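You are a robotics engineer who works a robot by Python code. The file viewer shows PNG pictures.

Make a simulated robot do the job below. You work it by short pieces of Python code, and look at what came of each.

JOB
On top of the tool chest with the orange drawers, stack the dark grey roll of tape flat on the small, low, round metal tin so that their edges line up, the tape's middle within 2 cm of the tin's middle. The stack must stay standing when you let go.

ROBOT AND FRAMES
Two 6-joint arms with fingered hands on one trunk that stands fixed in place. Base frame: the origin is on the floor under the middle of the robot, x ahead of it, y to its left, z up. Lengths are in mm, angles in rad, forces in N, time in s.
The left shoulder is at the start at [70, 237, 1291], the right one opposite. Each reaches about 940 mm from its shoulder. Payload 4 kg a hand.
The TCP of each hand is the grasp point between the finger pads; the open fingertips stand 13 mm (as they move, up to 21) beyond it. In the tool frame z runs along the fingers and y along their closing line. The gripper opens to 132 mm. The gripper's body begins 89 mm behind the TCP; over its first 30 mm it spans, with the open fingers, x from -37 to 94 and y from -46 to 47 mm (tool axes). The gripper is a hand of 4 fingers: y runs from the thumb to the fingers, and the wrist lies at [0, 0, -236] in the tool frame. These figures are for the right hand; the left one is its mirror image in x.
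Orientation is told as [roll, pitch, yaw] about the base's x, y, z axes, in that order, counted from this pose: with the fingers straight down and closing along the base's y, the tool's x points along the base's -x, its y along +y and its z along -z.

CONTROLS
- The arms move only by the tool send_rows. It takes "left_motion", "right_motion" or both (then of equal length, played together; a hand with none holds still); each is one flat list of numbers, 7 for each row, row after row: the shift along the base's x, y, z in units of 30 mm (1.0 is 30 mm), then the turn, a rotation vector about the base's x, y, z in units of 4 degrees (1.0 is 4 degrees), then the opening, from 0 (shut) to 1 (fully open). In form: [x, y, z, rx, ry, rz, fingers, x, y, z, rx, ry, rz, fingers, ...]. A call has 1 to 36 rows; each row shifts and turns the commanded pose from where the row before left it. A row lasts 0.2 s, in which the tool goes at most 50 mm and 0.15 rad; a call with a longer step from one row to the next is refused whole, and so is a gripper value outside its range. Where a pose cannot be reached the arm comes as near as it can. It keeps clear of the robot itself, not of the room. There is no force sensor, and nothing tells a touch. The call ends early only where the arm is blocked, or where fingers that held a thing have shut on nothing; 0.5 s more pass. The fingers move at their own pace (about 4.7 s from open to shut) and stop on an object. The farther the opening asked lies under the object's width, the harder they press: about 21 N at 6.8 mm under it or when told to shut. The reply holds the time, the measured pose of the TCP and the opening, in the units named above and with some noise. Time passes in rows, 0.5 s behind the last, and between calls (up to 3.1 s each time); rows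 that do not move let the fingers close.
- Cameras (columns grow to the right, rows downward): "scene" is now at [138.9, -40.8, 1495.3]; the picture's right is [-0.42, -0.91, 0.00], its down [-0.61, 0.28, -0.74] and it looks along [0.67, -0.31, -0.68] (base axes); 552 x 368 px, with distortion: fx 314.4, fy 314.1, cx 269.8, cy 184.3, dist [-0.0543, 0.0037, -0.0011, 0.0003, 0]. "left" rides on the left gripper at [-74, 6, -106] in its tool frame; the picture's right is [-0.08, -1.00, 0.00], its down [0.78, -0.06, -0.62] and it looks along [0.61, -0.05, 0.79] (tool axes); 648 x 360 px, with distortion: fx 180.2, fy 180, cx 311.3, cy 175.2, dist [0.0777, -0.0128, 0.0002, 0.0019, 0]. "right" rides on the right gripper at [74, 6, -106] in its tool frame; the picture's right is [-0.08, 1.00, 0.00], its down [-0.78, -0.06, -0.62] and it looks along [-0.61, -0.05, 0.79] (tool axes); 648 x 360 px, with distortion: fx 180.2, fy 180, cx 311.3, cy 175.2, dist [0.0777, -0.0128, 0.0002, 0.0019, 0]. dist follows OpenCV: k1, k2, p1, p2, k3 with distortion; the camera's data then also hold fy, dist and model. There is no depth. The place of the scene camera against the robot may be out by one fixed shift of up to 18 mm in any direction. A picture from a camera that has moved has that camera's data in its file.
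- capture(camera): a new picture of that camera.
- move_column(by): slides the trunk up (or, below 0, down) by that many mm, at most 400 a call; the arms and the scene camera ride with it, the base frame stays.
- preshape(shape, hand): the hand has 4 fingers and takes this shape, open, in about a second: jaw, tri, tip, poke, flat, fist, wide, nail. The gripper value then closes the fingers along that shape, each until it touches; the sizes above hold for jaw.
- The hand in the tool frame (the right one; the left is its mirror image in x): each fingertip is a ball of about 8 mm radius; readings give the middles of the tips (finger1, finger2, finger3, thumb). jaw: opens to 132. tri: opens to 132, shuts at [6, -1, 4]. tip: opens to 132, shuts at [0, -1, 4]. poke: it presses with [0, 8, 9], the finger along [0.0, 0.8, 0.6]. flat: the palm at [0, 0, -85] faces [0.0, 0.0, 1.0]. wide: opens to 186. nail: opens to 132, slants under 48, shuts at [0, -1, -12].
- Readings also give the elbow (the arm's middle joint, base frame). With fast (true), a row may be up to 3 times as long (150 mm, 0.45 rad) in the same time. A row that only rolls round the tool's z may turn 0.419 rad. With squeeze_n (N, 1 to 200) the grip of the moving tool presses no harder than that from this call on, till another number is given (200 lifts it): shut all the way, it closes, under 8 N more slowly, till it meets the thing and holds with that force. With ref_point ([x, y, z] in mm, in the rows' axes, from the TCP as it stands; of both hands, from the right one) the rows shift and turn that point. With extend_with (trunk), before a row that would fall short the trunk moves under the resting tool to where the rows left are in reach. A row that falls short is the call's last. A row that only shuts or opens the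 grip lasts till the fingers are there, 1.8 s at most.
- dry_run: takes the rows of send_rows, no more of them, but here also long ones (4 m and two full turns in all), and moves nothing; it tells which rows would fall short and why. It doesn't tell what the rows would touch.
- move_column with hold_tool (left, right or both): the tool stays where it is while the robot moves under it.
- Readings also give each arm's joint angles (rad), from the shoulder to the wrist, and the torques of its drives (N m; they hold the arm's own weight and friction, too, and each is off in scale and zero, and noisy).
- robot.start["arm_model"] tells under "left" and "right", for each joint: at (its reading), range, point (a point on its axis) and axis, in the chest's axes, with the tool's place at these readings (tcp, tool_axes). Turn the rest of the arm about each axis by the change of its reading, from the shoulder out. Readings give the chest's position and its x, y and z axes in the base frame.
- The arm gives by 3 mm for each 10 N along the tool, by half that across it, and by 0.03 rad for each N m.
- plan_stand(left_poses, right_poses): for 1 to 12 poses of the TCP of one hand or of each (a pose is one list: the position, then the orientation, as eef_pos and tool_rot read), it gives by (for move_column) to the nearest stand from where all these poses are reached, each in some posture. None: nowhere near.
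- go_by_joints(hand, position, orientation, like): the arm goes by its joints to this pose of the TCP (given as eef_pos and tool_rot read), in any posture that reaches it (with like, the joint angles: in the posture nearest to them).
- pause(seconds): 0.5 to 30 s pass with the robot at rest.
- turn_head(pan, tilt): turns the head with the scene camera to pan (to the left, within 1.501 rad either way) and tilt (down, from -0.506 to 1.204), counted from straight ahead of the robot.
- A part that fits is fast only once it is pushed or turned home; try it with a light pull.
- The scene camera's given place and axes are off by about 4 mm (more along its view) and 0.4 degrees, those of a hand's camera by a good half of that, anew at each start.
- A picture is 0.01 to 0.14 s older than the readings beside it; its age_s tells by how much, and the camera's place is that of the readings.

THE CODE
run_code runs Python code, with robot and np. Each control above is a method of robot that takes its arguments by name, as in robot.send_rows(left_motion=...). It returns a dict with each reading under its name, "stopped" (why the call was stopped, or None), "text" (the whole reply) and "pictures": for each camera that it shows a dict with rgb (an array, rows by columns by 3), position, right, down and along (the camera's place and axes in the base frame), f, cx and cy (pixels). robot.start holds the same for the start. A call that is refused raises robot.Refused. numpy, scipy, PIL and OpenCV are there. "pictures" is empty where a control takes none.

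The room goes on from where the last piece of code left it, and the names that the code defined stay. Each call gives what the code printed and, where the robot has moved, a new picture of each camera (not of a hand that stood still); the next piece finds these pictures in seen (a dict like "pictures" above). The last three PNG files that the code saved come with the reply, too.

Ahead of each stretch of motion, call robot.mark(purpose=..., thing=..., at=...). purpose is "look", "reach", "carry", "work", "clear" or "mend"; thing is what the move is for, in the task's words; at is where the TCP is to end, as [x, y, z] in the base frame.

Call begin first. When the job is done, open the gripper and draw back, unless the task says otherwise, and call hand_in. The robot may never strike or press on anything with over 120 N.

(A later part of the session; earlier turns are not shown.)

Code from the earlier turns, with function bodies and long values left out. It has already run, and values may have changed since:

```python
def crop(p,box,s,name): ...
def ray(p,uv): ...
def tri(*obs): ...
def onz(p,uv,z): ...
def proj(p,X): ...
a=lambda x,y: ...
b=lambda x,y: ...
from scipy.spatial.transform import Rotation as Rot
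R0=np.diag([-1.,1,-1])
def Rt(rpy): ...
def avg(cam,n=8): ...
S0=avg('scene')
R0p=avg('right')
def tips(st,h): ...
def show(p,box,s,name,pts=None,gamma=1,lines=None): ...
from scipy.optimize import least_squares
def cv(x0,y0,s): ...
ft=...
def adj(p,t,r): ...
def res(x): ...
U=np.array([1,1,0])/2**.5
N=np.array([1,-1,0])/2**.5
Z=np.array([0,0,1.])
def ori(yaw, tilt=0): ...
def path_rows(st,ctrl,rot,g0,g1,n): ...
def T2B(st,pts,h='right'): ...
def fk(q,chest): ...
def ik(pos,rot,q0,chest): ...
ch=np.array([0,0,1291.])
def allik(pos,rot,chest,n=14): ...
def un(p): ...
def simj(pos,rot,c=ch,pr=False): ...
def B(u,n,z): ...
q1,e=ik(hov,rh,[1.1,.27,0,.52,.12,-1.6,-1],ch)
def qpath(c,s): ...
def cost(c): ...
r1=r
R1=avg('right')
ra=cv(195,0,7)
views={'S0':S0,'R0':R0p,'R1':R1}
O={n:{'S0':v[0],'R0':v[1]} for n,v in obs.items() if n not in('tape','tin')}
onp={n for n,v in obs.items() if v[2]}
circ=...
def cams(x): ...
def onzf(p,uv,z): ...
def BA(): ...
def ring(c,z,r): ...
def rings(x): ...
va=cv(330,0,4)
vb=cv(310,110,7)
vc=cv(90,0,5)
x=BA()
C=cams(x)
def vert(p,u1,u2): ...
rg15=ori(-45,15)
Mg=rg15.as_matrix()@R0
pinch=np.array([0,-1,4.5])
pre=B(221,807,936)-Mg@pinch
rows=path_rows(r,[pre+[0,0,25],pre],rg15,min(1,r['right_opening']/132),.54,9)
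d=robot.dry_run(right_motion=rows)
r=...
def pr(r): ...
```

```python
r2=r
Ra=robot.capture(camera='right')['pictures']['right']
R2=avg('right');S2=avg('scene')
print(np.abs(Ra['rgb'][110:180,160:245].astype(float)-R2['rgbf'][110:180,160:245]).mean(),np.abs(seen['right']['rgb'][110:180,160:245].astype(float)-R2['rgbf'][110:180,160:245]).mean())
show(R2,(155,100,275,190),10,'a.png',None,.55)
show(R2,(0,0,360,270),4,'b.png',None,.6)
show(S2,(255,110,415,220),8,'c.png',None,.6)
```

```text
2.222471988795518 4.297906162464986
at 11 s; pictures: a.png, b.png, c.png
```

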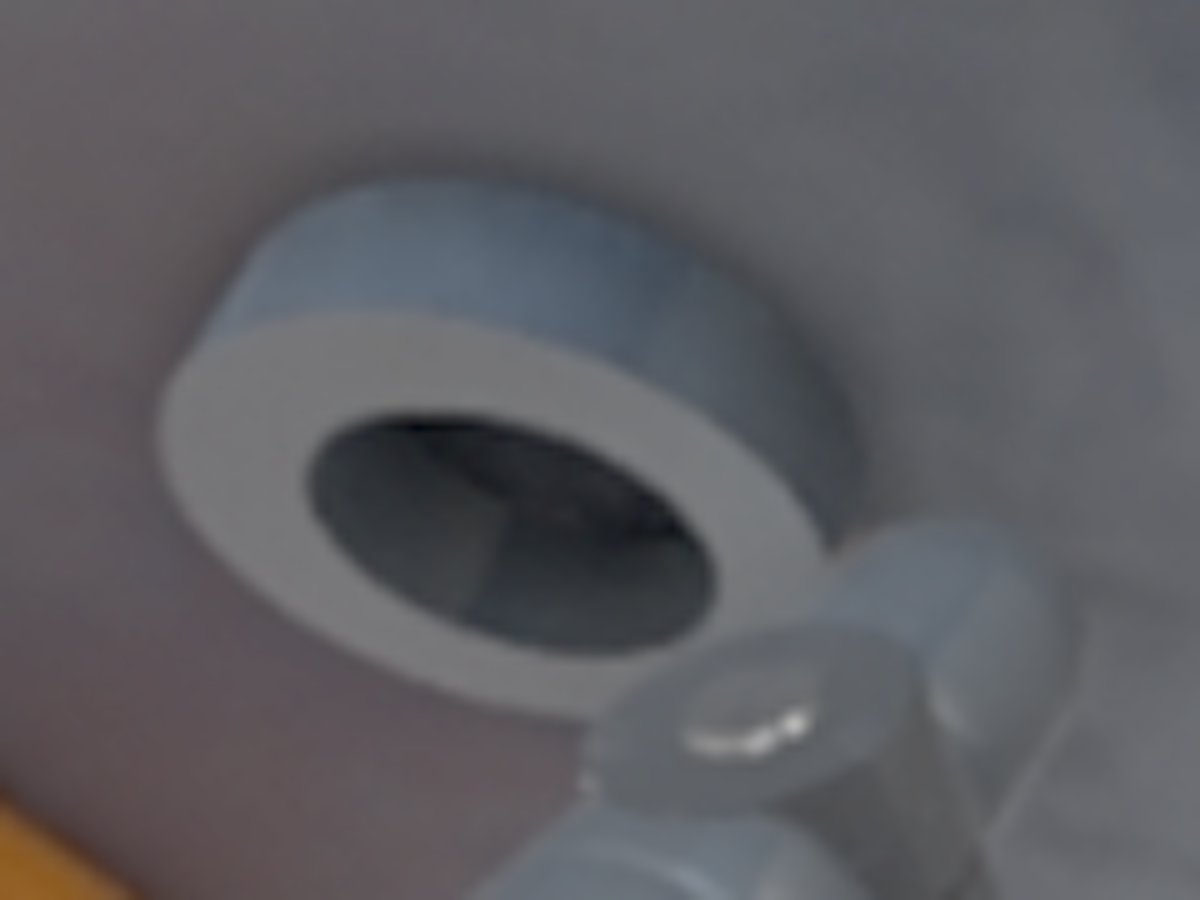

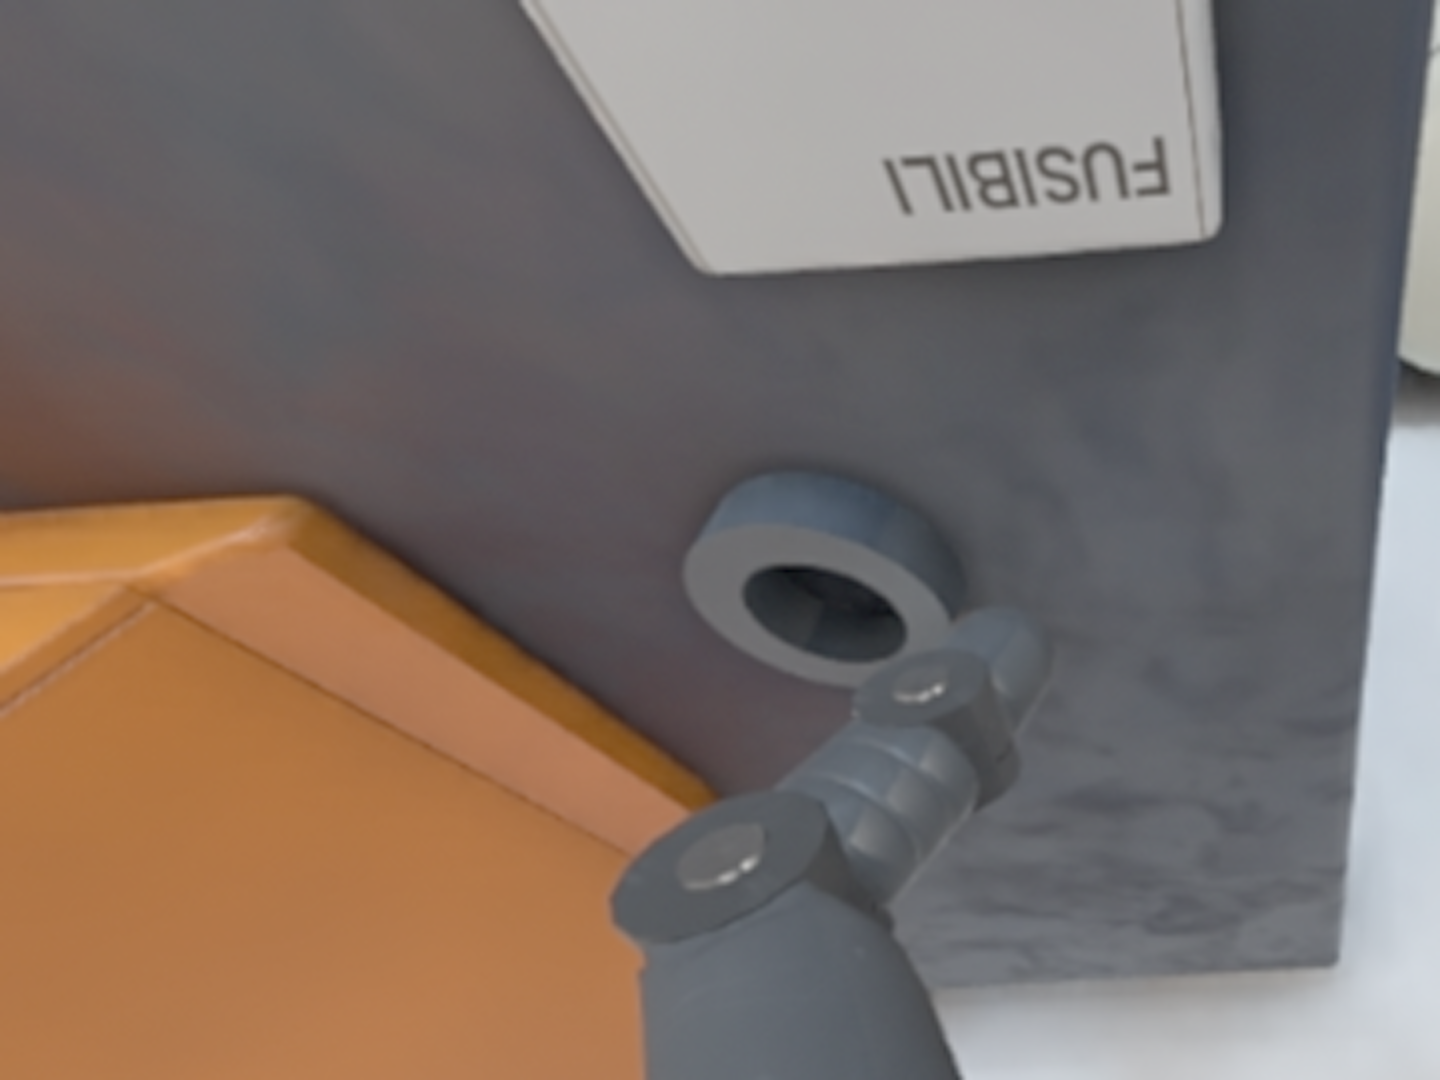

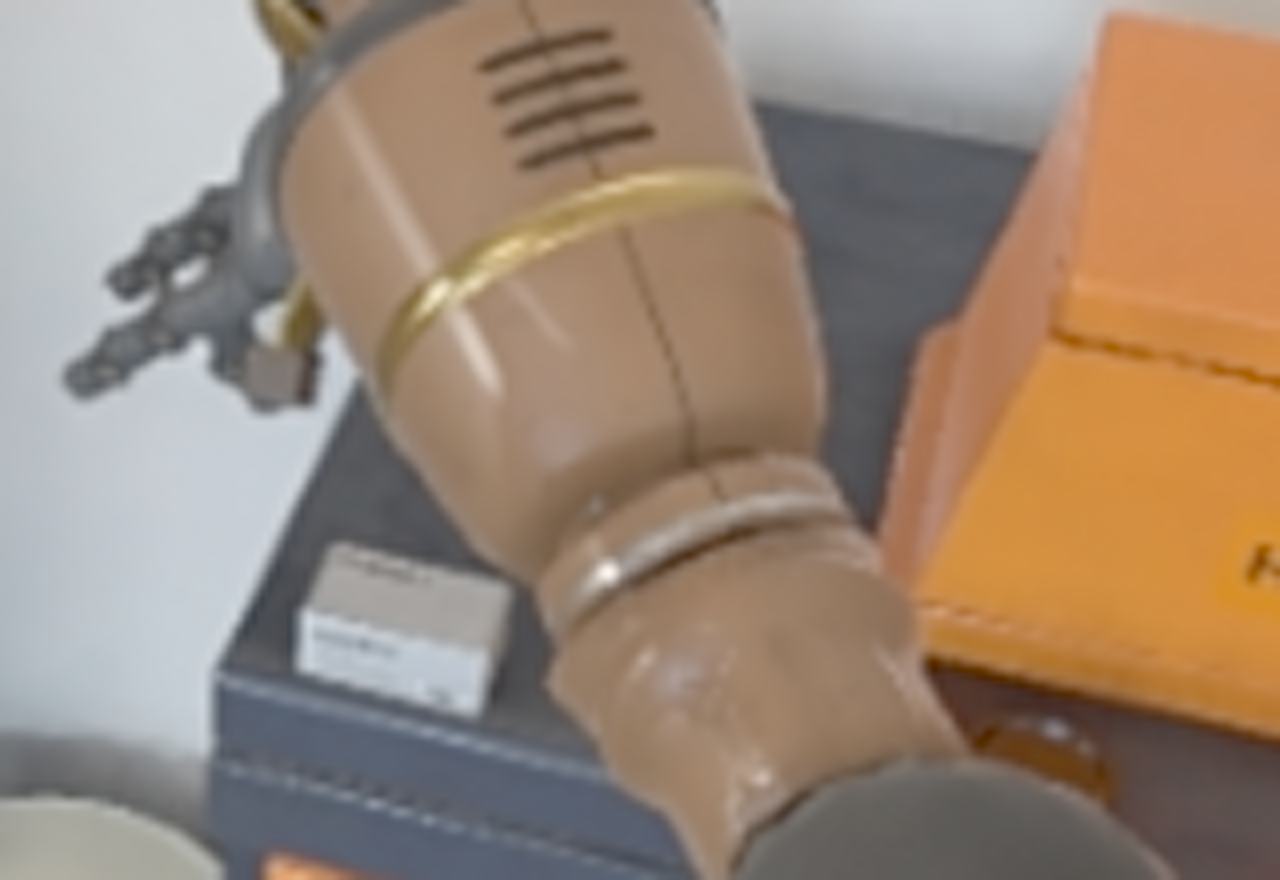

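```python
ta=cv(155,100,10);tb=cv(0,0,4);fa=cv(200,90,6)
views['R2']=R2
O['bBR']['R2']=tb(702,276);O['bBL']['R2']=tb(1224,238);O['chestBL']['R2']=tb(1338,964);O['tbL']['R2']=tb(302,493)
O['F']={'R1':ra(737,346),'R2':tb(1167,193)};O['I']={'R1':ra(455,371),'R2':tb(910,213)};O['F2']={'R1':ra(732,283),'R2':tb(1160,137)};O['I2']={'R1':ra(438,309),'R2':tb(886,159)}
circ['t2_top']={'R2':[ta(*u) for u in [(157,430),(200,352),(350,308),(520,335),(680,400),(810,520),(230,575),(380,668),(540,714)]]}
circ['t2_in']={'R2':[ta(*u) for u in [(305,485),(420,410),(580,443),(718,580),(590,658),(420,610)]]}
circ['t2_bot']={'R2':[ta(*u) for u in [(430,176),(320,198),(600,207),(760,310)]]}
hft=[('R1',tips(r1,'right')[i],fa(*u)) for i,u in enumerate([(1095,200),(1058,387),(1031,537),(298,435)])]
def BA2():
    nm=list(O);nv=len(views);k0=23+6*nv
    x0=np.r_[np.zeros(12),902, 727,-414,15,24.5,14.7, 513,-537,7,24.5,20.3,np.zeros(6*nv),670,-490,np.concatenate([tri(*[(views[k],u) for k,u in O[n].items()])[0] for n in nm])]
    def res(x):
        C=cams(x);E=x[23:k0].reshape(-1,6)
        o=[x[:3]/10,x[3:6]/.005,x[6:9]/2,x[9:12]/.004,E[:,:3].ravel()/.4,E[:,3:].ravel()/.0015]
        for n,Y in zip(nm,x[k0+2:].reshape(-1,3)):
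            for k,u in O[n].items(): o.append((proj(C[k],Y)[0]-u)/.5)
            if n in onp:o.append([(Y[2]-x[12])/1])
        for Y,u in ft:o.append((proj(C['S0'],Y)[0]-u)/1.)
        for k,Y,u in hft:o.append((proj(C[k],Y)[0]-u)/1.)
        t2=x[k0:k0+2]
        G={'tape_top':(x[13:15],x[15],x[16]),'tape_in':(x[13:15],x[15],x[17]),'tape_bot':(x[13:15],0,x[16]),'tin_top':(x[18:20],x[20],x[21]),'tin_in':(x[18:20],x[20],x[22]),'tin_bot':(x[18:20],0,x[21]),'t2_top':(t2,x[15],x[16]),'t2_in':(t2,x[15],x[17]),'t2_bot':(t2,0,x[16])}
        for n,(c,h,rad) in G.items():
            for k,us in circ[n].items():
                for u in us:
                    Y=onzf(C[k],u,x[12]+h);sg=.5*np.linalg.norm(Y-C[k]['position'])/C[k]['f']
                    o.append([(np.linalg.norm(Y[:2]-c)-rad)/sg])
        return np.concatenate(o)
    so=least_squares(res,x0,x_scale='jac',loss='soft_l1',max_nfev=50);x=so.x
    sd=np.sqrt(np.diag(np.linalg.pinv(so.jac.T@so.jac)))
    print('cost',so.cost,'cam',x[:12]);print('ztop',x[12],sd[12]);print('tape',x[13:18],sd[13:18],un([*x[13:15],0]));print('tin',x[18:23],sd[18:23],un([*x[18:20],0]));print('tape now',x[k0:k0+2],sd[k0:k0+2],un([*x[k0:k0+2],0]))
    for n,Y in zip(nm,x[k0+2:].reshape(-1,3)):
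        if n[0] in 'blt':print(n,un(Y).round(1))
    return x,x[k0:k0+2]
x,t2=BA2();C=cams(x)
L=[ring(t2,x[12]+x[15],x[16]),ring(t2,x[12],x[16])]
show(C['R2'],(155,100,275,190),8,'a.png',None,.55,L)
q=dict(C['R2']);q['rgb']=r2['pictures']['right']['rgb'] if 'right' in r2['pictures'] else seen['right']['rgb'];show(q,(155,100,275,190),8,'b.png',None,.55,L)
cp=robot.capture(camera='right');q['rgb']=cp['pictures']['right']['rgb'];show(q,(155,100,275,190),8,'c.png',None,.55,L);print(cp['text'][:200])
```

```text
cost 34.08703539547343 cam [-1.605 -2.301 -8.668  0.004 -0.003 -0.001  0.364  1.641  1.627 -0.011
  0.004  0.001]
ztop 901.5435662246449 1.1592249636348506
tape [ 726.589 -413.466   14.855   24.436   14.714] [0.703 0.582 0.479 0.203 0.182] [221.411 806.141   0.   ]
tin [ 513.786 -536.206    6.728   24.13    20.221] [0.958 1.041 0.587 0.356 0.454] [-15.853 742.457   0.   ]
tape now [ 670.535 -482.787] [0.655 1.014] [132.758 815.522   0.   ]
latchTL [-137.6  783.8 1054.5]
latchTR [-163.6  779.2 1059.1]
bFR [159.7 715.5 927.1]
bBR [159.6 747.3 927.6]
bBL [221.9 747.2 927.5]
bFL [222.3 713.6 926.1]
bFRb [159.8 711.4 901.5]
tbL [ 45.5 790.4 901.4]
lidFL [  16.   791.2 1036.5]
lidtopFL [  15.8  791.8 1057. ]
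lidtopBL [  16.8  954.  1060.6]
taken
at 11 s; pictures: a.png, b.png, c.png
```

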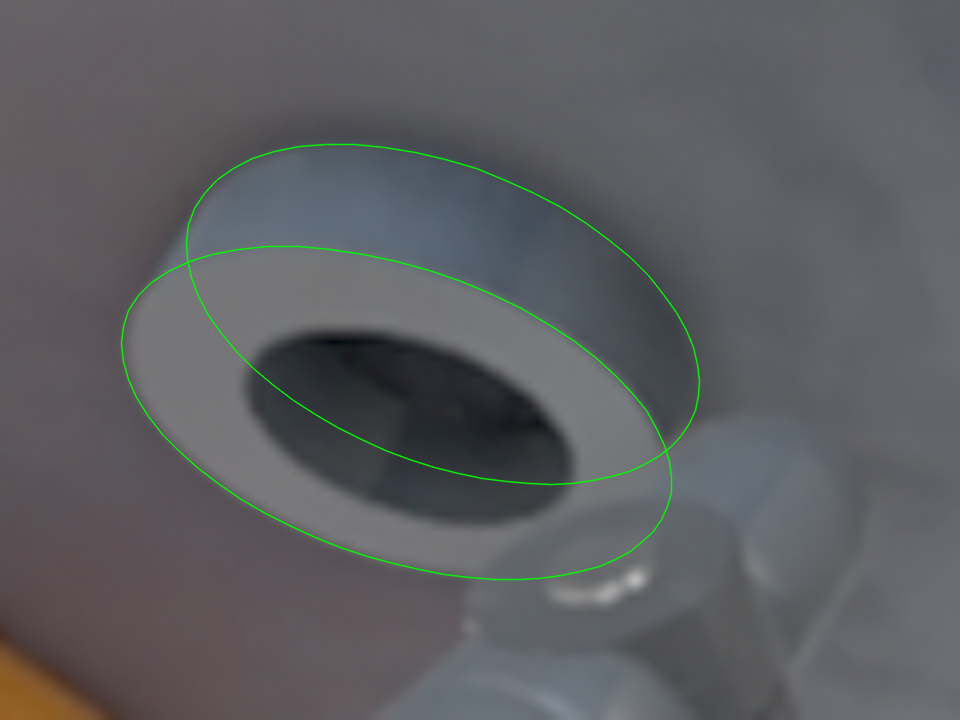

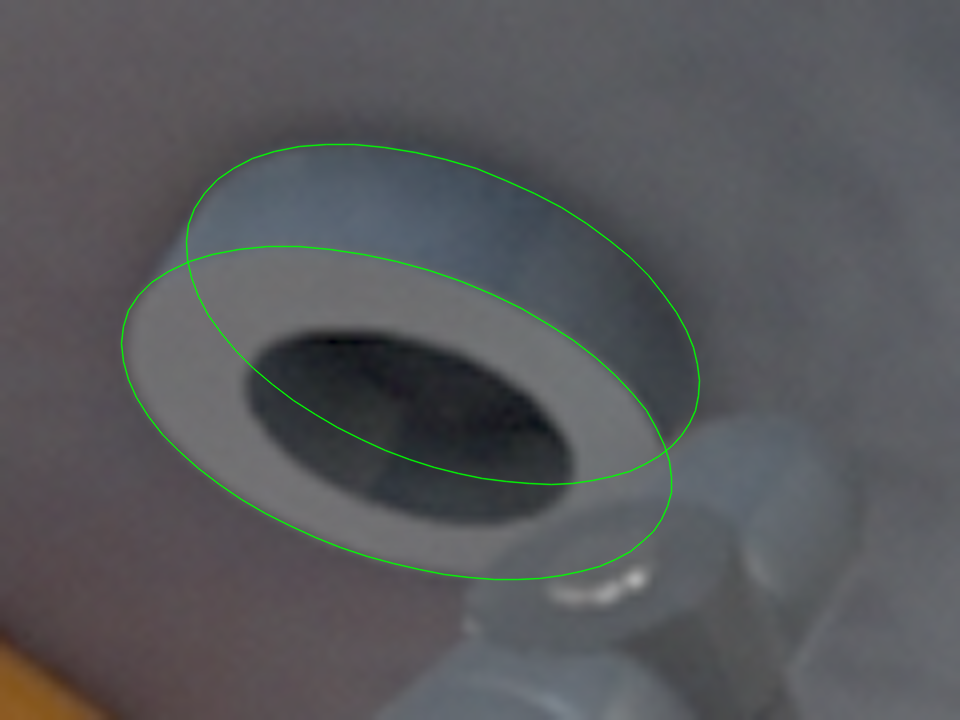

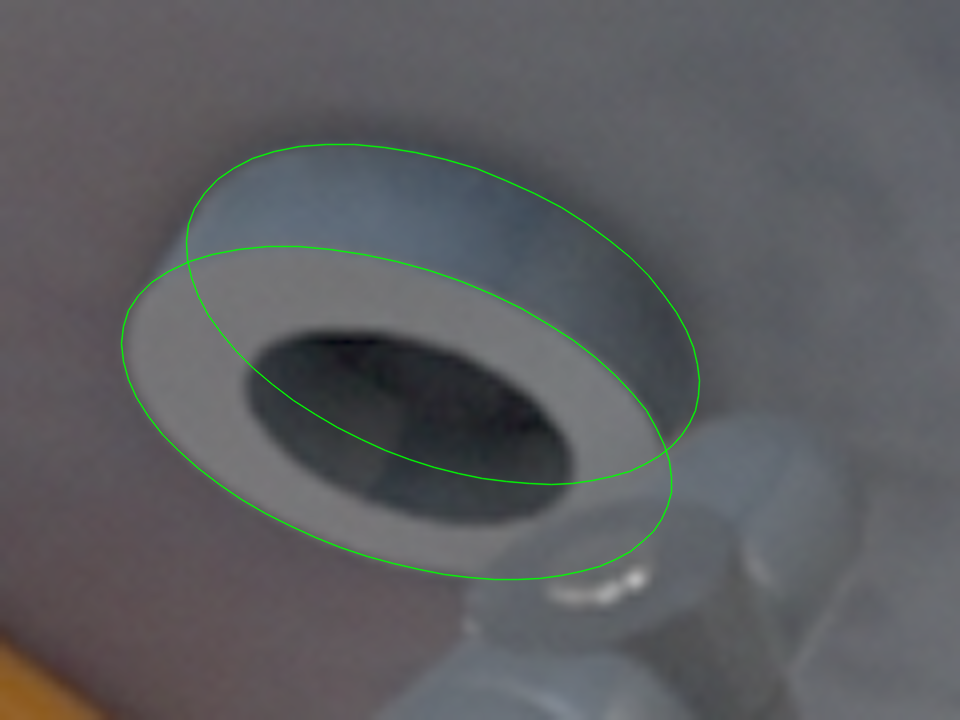

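```python
pinch=np.array([0,-1.2,4.2])
gp=np.r_[t2,911.8]-Mg@pinch
rows=path_rows(r2,[gp+B(10,0,34),gp+B(-2,0,40),gp+B(0,0,25),gp],rg15,.54,.54,11)
Pp=np.array(r2['right_eef_pos'])+np.cumsum(np.array(rows).reshape(-1,7)[:,:3]*30,0)
th=Pp+Mg@[0,-46.3,4];dr=np.maximum(0,np.linalg.norm(th[:,:2]-t2,axis=1)-24.5);cl=np.hypot(dr,np.maximum(0,th[:,2]-916.5))-8
print(un(Pp).round(),cl)
d=robot.dry_run(right_motion=rows);print(d['text'])
if 'every row is in reach' in d['text'] and cl.min()>8:
    robot.mark(purpose='reach',thing='dark grey roll of tape',at=gp.round().tolist())
    r3=robot.send_rows(right_motion=rows);pr(r3)
    def hc(p):
        M=np.stack([p['right'],p['down'],p['along']],1);return adj(p,M@x[6:9],M@x[9:12])
    R3=avg('right');show(hc(R3),(220,110,400,210),7,'a.png',tips(r3,'right'),.55,L)
```

```text
[[216. 806. 940.]
 [208. 807. 942.]
 [197. 808. 943.]
 [185. 809. 945.]
 [171. 811. 947.]
 [157. 812. 948.]
 [143. 814. 948.]
 [135. 814. 939.]
 [134. 814. 929.]
 [134. 814. 920.]
 [134. 814. 916.]] [16.238 13.914 14.677 16.446 18.316 19.833 21.641 19.344 14.214 12.62
 12.6  ]
every row is in reach
right fingertips at the last pose, as now bent (base frame): [[725.0, -391.0, 922.0], [703.0, -452.0, 911.0], [757.0, -423.0, 934.0], [639.0, -514.0, 913.0]]
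None 13.0 [670.9, -481.8, 916.7] [133.7 815.1 916.7] [0.001, -0.265, -0.788] 70.9 [[23.6, 101.7, -11.3], [0.5, 43.1, 4.5], [-22.3, 101.9, -12.1], [0.0, -46.3, 2.8]] [0.681, 0.408, 0.0, 1.218, 0.176, -1.705, -0.969] [19.68, 9.1, -1.56, 7.53, -0.04, 0.12, 0.2] [0.3, -1.4, 1291.2]
[[235.5 789.6 921.5]
 [176.8 815.9 912.3]
 [235.6 833.7 934.3]
 [ 87.4 815.7 914. ]]
at 13 s; pictures: scene, right, a.png
```

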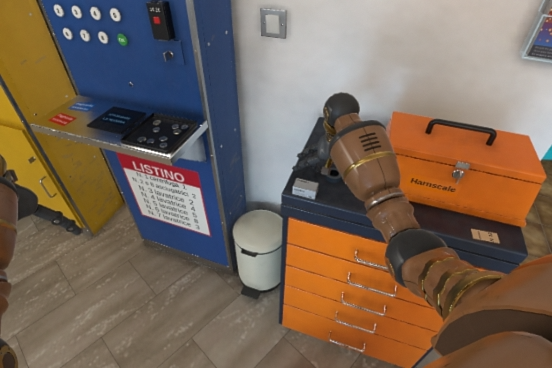

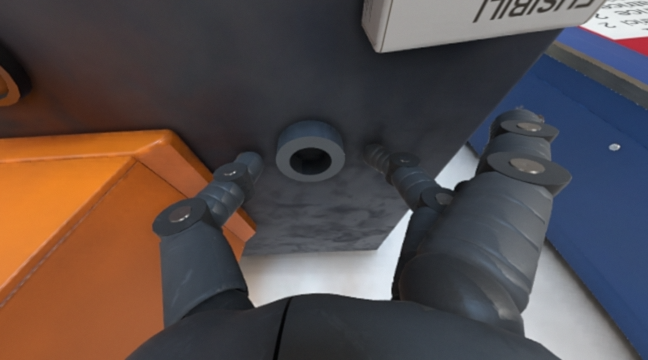

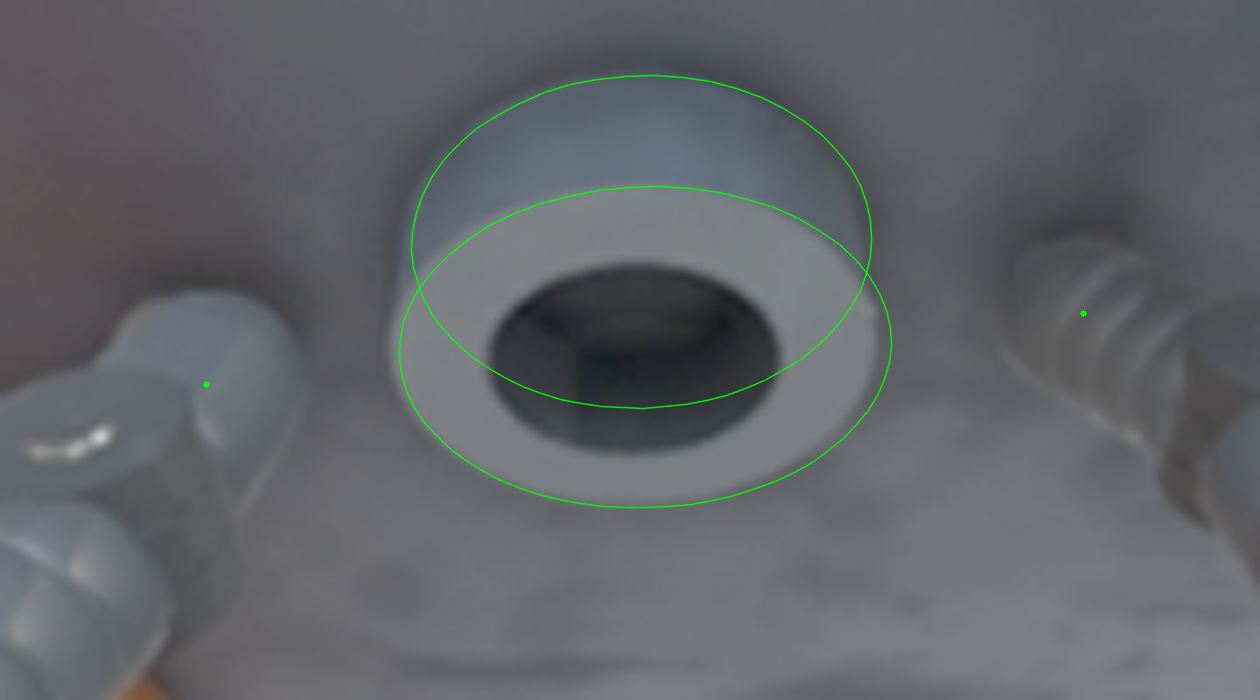

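```python
dd=B(-.5,.6,-2.2)
robot.mark(purpose='reach',thing='dark grey roll of tape',at=(np.array(r3['right_eef_pos'])+dd).round().tolist())
rows=list(dd/30)+[0,0,0,.5]+[0,0,0,0,0,0,0]
r4=robot.send_rows(right_motion=[float(v) for v in rows],squeeze_n=10);pr(r4)
R4=avg('right');show(hc(R4),(220,110,400,210),7,'a.png',tips(r4,'right'),.55,L)
```

```text
None 15.1 [671.5, -482.5, 914.3] [133.6 816.  914.3] [-0.002, -0.267, -0.787] 42.4 [[23.6, 94.3, -4.8], [0.3, 27.5, 5.1], [-23.1, 91.3, -2.8], [-0.2, -31.4, 2.8]] [0.677, 0.408, 0.0, 1.218, 0.175, -1.703, -0.969] [18.2, 8.12, -1.16, 6.82, 0.26, 0.17, 0.28] [0.1, -1.2, 1291.2]
[[228.  792.2 912.5]
 [161.1 817.1 909.2]
 [224.9 837.7 922.9]
 [102.2 816.9 911.7]]
at 15 s; pictures: scene, right, a.png
```

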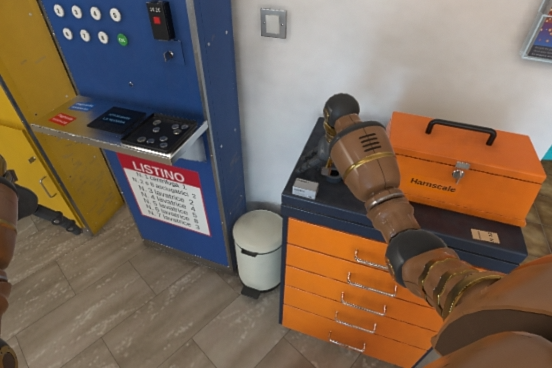

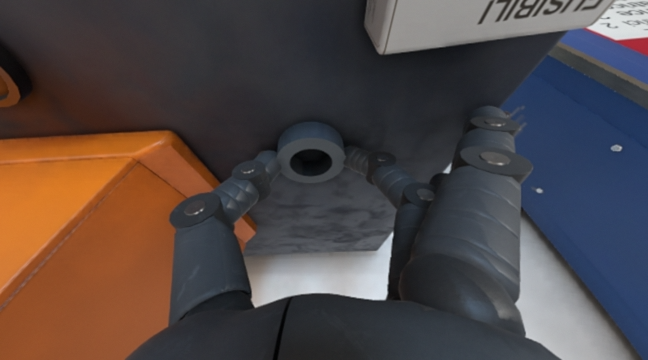

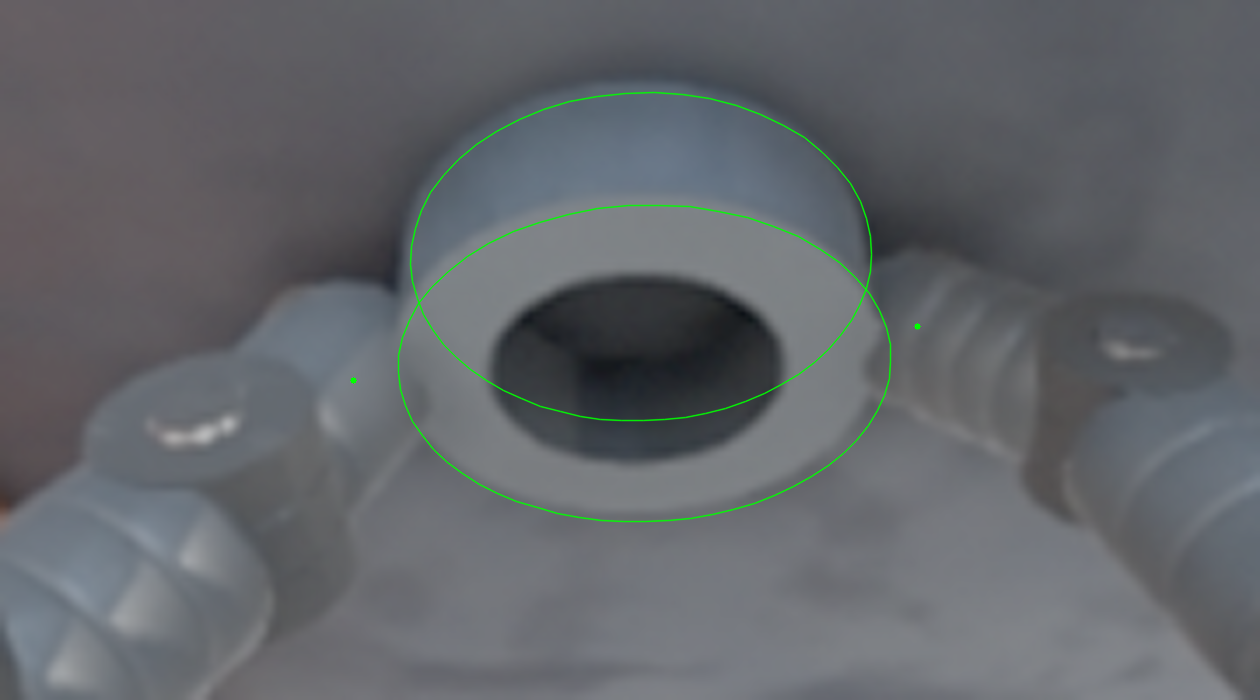

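```python
hv=B(-14.5,742,942)
rows=path_rows(r4,[B(134,816,965),B(134,790,975),B(100,725,965),B(10,738,965),hv],None,0,0,16)
Pp=np.array(r4['right_eef_pos'])+np.cumsum(np.array(rows).reshape(-1,7)[:,:3]*30,0)
print(np.c_[un(Pp).round(),un(Pp+Mg@[23.6,94,-4.8]).round()])
d=robot.dry_run(right_motion=rows);print(d['text'])
if 'every row is in reach' in d['text']:
    robot.mark(purpose='carry',thing='dark grey roll of tape',at=hv.round().tolist())
    r5=robot.send_rows(right_motion=rows);pr(r5)
    R5=avg('right');show(hc(R5),(220,70,400,210),7,'a.png',tips(r5,'right'),.55,rings(x)[2:])
```

```text
[[134. 816. 920. 228. 792. 918.]
 [134. 815. 928. 228. 791. 927.]
 [133. 812. 939. 227. 788. 938.]
 [131. 805. 951. 225. 781. 949.]
 [126. 793. 960. 220. 769. 958.]
 [116. 780. 964. 210. 756. 963.]
 [103. 768. 966. 197. 744. 964.]
 [ 87. 757. 966. 181. 733. 964.]
 [ 71. 749. 964. 165. 725. 963.]
 [ 53. 744. 962. 147. 720. 961.]
 [ 37. 741. 960. 131. 717. 958.]
 [ 21. 740. 957. 115. 715. 955.]
 [  8. 740. 953. 102. 716. 952.]
 [ -3. 740. 949.  91. 716. 948.]
 [-10. 741. 945.  84. 717. 944.]
 [-15. 742. 942.  79. 718. 941.]]
every row is in reach
right fingertips at the last pose, as now bent (base frame): [[564.0, -451.0, 940.0], [534.0, -516.0, 937.0], [594.0, -485.0, 951.0], [492.0, -558.0, 939.0]]
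None 18.7 [513.0, -534.6, 941.5] [-15.3 740.8 941.5] [0.002, -0.267, -0.787] 41.8 [[24.1, 77.4, 3.5], [0.3, 27.5, 5.1], [-23.5, 78.3, 3.4], [-0.2, -31.1, 2.5]] [0.178, 0.932, 0.0, 1.784, 0.754, -1.714, -0.653] [10.78, 16.72, -1.19, 4.26, -0.07, 0.09, 0.3] [0.4, -1.4, 1291.2]
[[ 62.2 718.5 931.9]
 [ 12.2 741.9 936.6]
 [ 63.  764.4 944.6]
 [-46.4 741.6 939.1]]
at 19 s; pictures: scene, right, a.png
```

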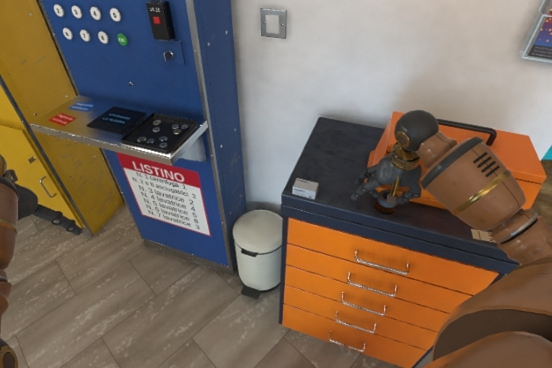

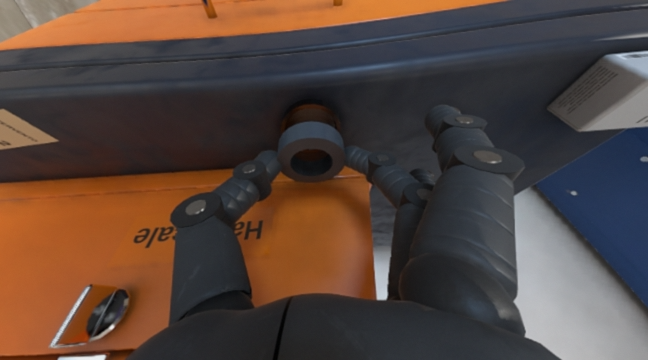

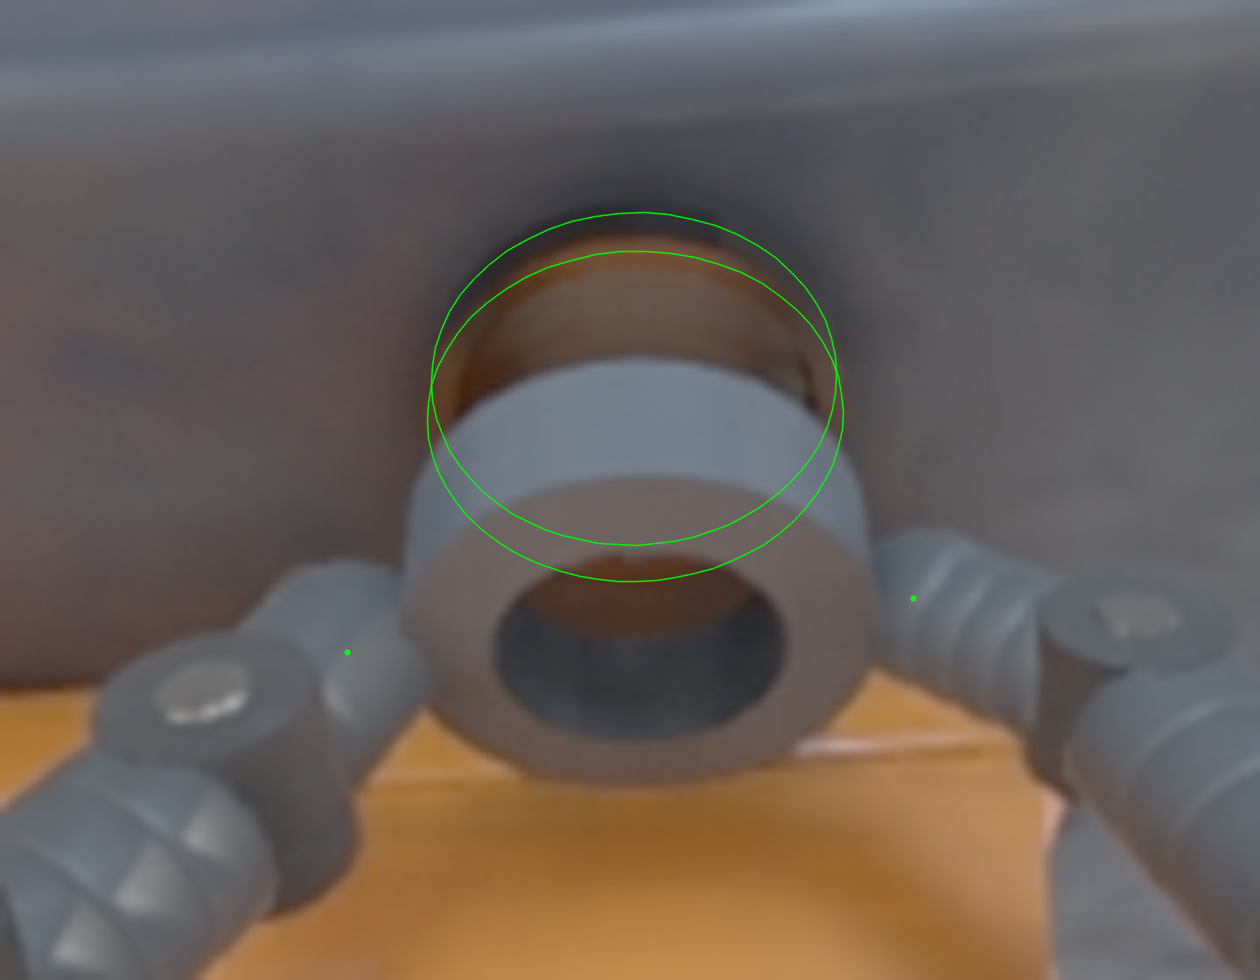

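```python
g3=cv(220,110,7);g5=cv(220,70,7)
def fit_tape(p,top,inn,bot,tilt=False):
    def f(v):
        nz=Rot.from_rotvec(U*v[3]+N*v[4]).apply(Z);o_=[]
        for us,h,rad in [(top,14.9,24.4),(inn,14.9,14.7),(bot,0,24.4)]:
            c=v[:3]+nz*h
            for u in us:
                o,d=ray(p,u);Y=o+d*((c-o)@nz)/(d@nz);o_.append(np.linalg.norm(Y-c)-rad)
        return np.r_[o_,v[3:]*(3 if tilt else 1000)]
    o,d=ray(p,np.mean(inn,0));s=least_squares(f,np.r_[o+d*135,0,0]);return un(s.x[:3]).round(1),np.degrees(s.x[3:]).round(1),round(s.cost,2)
T3=([g3(*u) for u in [(391,350),(878,340),(640,184),(630,505)]],[g3(*u) for u in [(487,362),(781,356),(637,262),(630,455)]],[g3(645,72)])
T4=([g3(*u) for u in [(640,197),(632,513)]],[g3(*u) for u in [(490,372),(784,366),(640,272),(634,464)]],[g3(645,82)])
T5=([g5(*u) for u in [(645,477),(638,788),(470,745),(820,735)]],[g5(*u) for u in [(493,650),(787,644),(640,553),(638,741)]],[g5(*u) for u in [(645,357),(480,405),(800,398),(408,520),(864,510)]])
for p,T in [(R3,T3),(R4,T4),(R5,T5)]: print(fit_tape(hc(p),*T),fit_tape(hc(p),*T,tilt=True),un(p['position']))
show(R5,(270,90,350,160),14,'a.png',None,.5)
S5=avg('scene');show(S5,(345,150,445,230),12,'b.png',None,.55)
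```

```text
(array([131.7, 815.4, 901. ]), array([-0., -0.]), np.float64(0.11)) (array([131.9, 815.8, 900.8]), array([-0.5,  0.8]), np.float64(0.08)) [137.532 715.804 998.2  ]
(array([132.1, 815.1, 900.6]), array([-0., -0.]), np.float64(0.14)) (array([132. , 815.1, 900.6]), array([-0. , -0.3]), np.float64(0.14)) [137.744 715.026 996.7  ]
(array([-15.9, 741.2, 927.4]), array([0., 0.]), np.float64(0.59)) (array([-15.8, 740.4, 928. ]), array([1. , 0.2]), np.float64(0.37)) [ -10.889  640.922 1023.9  ]
at 19 s; pictures: a.png, b.png
```

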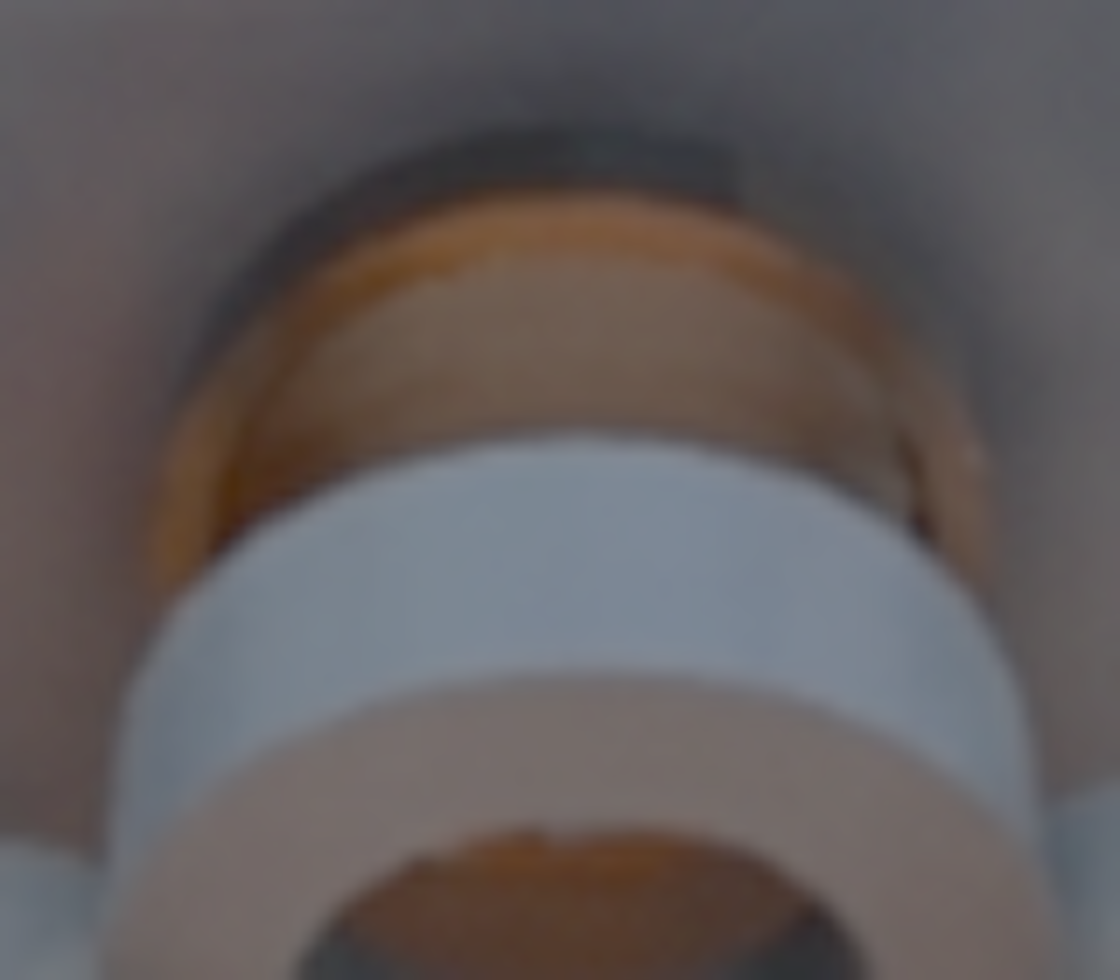

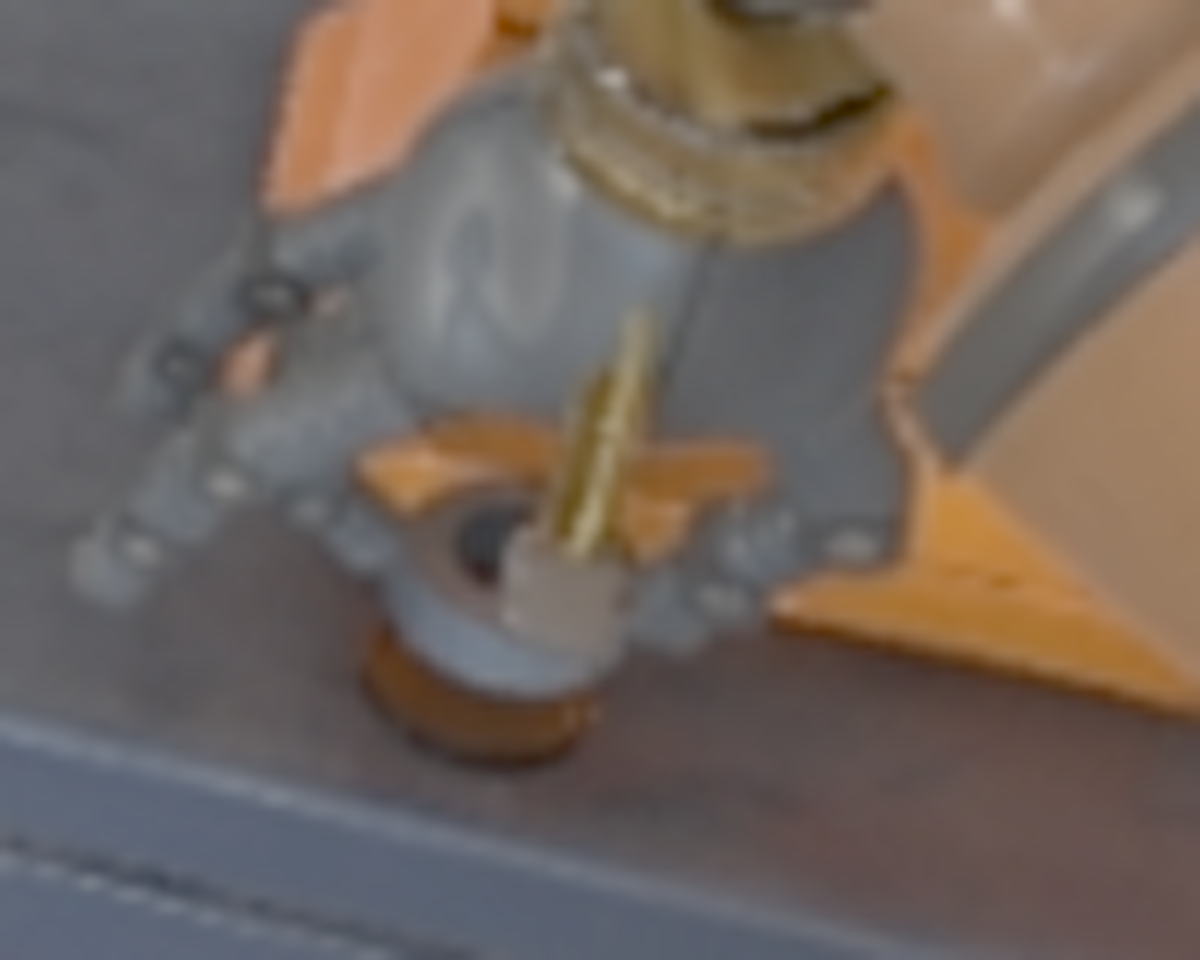

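```python
h5=cv(270,90,14);p=hc(R5)
top=[h5(*u) for u in [(565,187),(400,222),(280,300),(175,415),(140,540),(740,215),(870,300),(975,440),(998,540),(570,882)]]
bot=[h5(*u) for u in [(560,122),(400,160),(720,145),(260,255)]]
for zs in [900,900.7,901.5]:
    def f(v): return [np.linalg.norm(onzf(p,u,zs+v[2])[:2]-v[:2])-v[3] for u in top]+[np.linalg.norm(onzf(p,u,zs)[:2]-v[:2])-v[3] for u in bot]
    s=least_squares(f,[513,-536,6.7,24]);print(zs,un([*s.x[:2],0]),s.x[2:],s.fun.round(1))
```

```text
900 [-15.857 743.377   0.   ] [ 6.186 25.135] [ 0.5  0.3 -0.4 -0.1  0.1  0.4 -0.4 -0.4 -0.   0.2  0.3 -0.1  0.2 -0.5]
900.7 [-15.828 742.813   0.   ] [ 6.151 24.994] [ 0.5  0.3 -0.4 -0.1  0.1  0.4 -0.4 -0.4 -0.   0.2  0.3 -0.1  0.2 -0.5]
901.5 [-15.795 742.168   0.   ] [ 6.111 24.832] [ 0.5  0.3 -0.4 -0.1  0.1  0.4 -0.4 -0.4 -0.   0.2  0.3 -0.1  0.2 -0.5]
at 19 s; pictures: none, as the robot has not moved
```

```python
p5=np.array(r5['right_eef_pos']);pl=p5+B(0,1.8,-20.6)
rows=path_rows(r5,[pl+[0,0,10],pl],None,0,0,6)
robot.mark(purpose='carry',thing='dark grey roll of tape',at=pl.round().tolist())
r6=robot.send_rows(right_motion=rows);pr(r6)
R6=avg('right');tc=B(-15.8,742.8,0)
show(hc(R6),(250,100,370,200),10,'a.png',None,.5)
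show(hc(R6),(250,100,370,200),10,'b.png',None,.5,[ring(tc,900.7,25),ring(tc,906.9,25),ring(tc,921.8,24.4)])
```

```text
None 20.1 [516.6, -534.9, 922.2] [-12.9 743.5 922.2] [0.002, -0.267, -0.787] 41.8 [[24.1, 77.4, 3.5], [0.3, 27.5, 5.1], [-23.5, 78.3, 3.4], [-0.2, -31.1, 2.5]] [0.164, 0.897, 0.0, 1.758, 0.716, -1.684, -0.675] [10.0, 15.8, -1.5, 3.94, 0.02, -0.02, 0.2] [0.3, -1.2, 1291.3]
[[ 64.5 721.3 912.6]
 [ 14.6 744.6 917.3]
 [ 65.3 767.2 925.3]
 [-44.  744.3 919.8]]
at 20 s; pictures: scene, right, a.png, b.png
```

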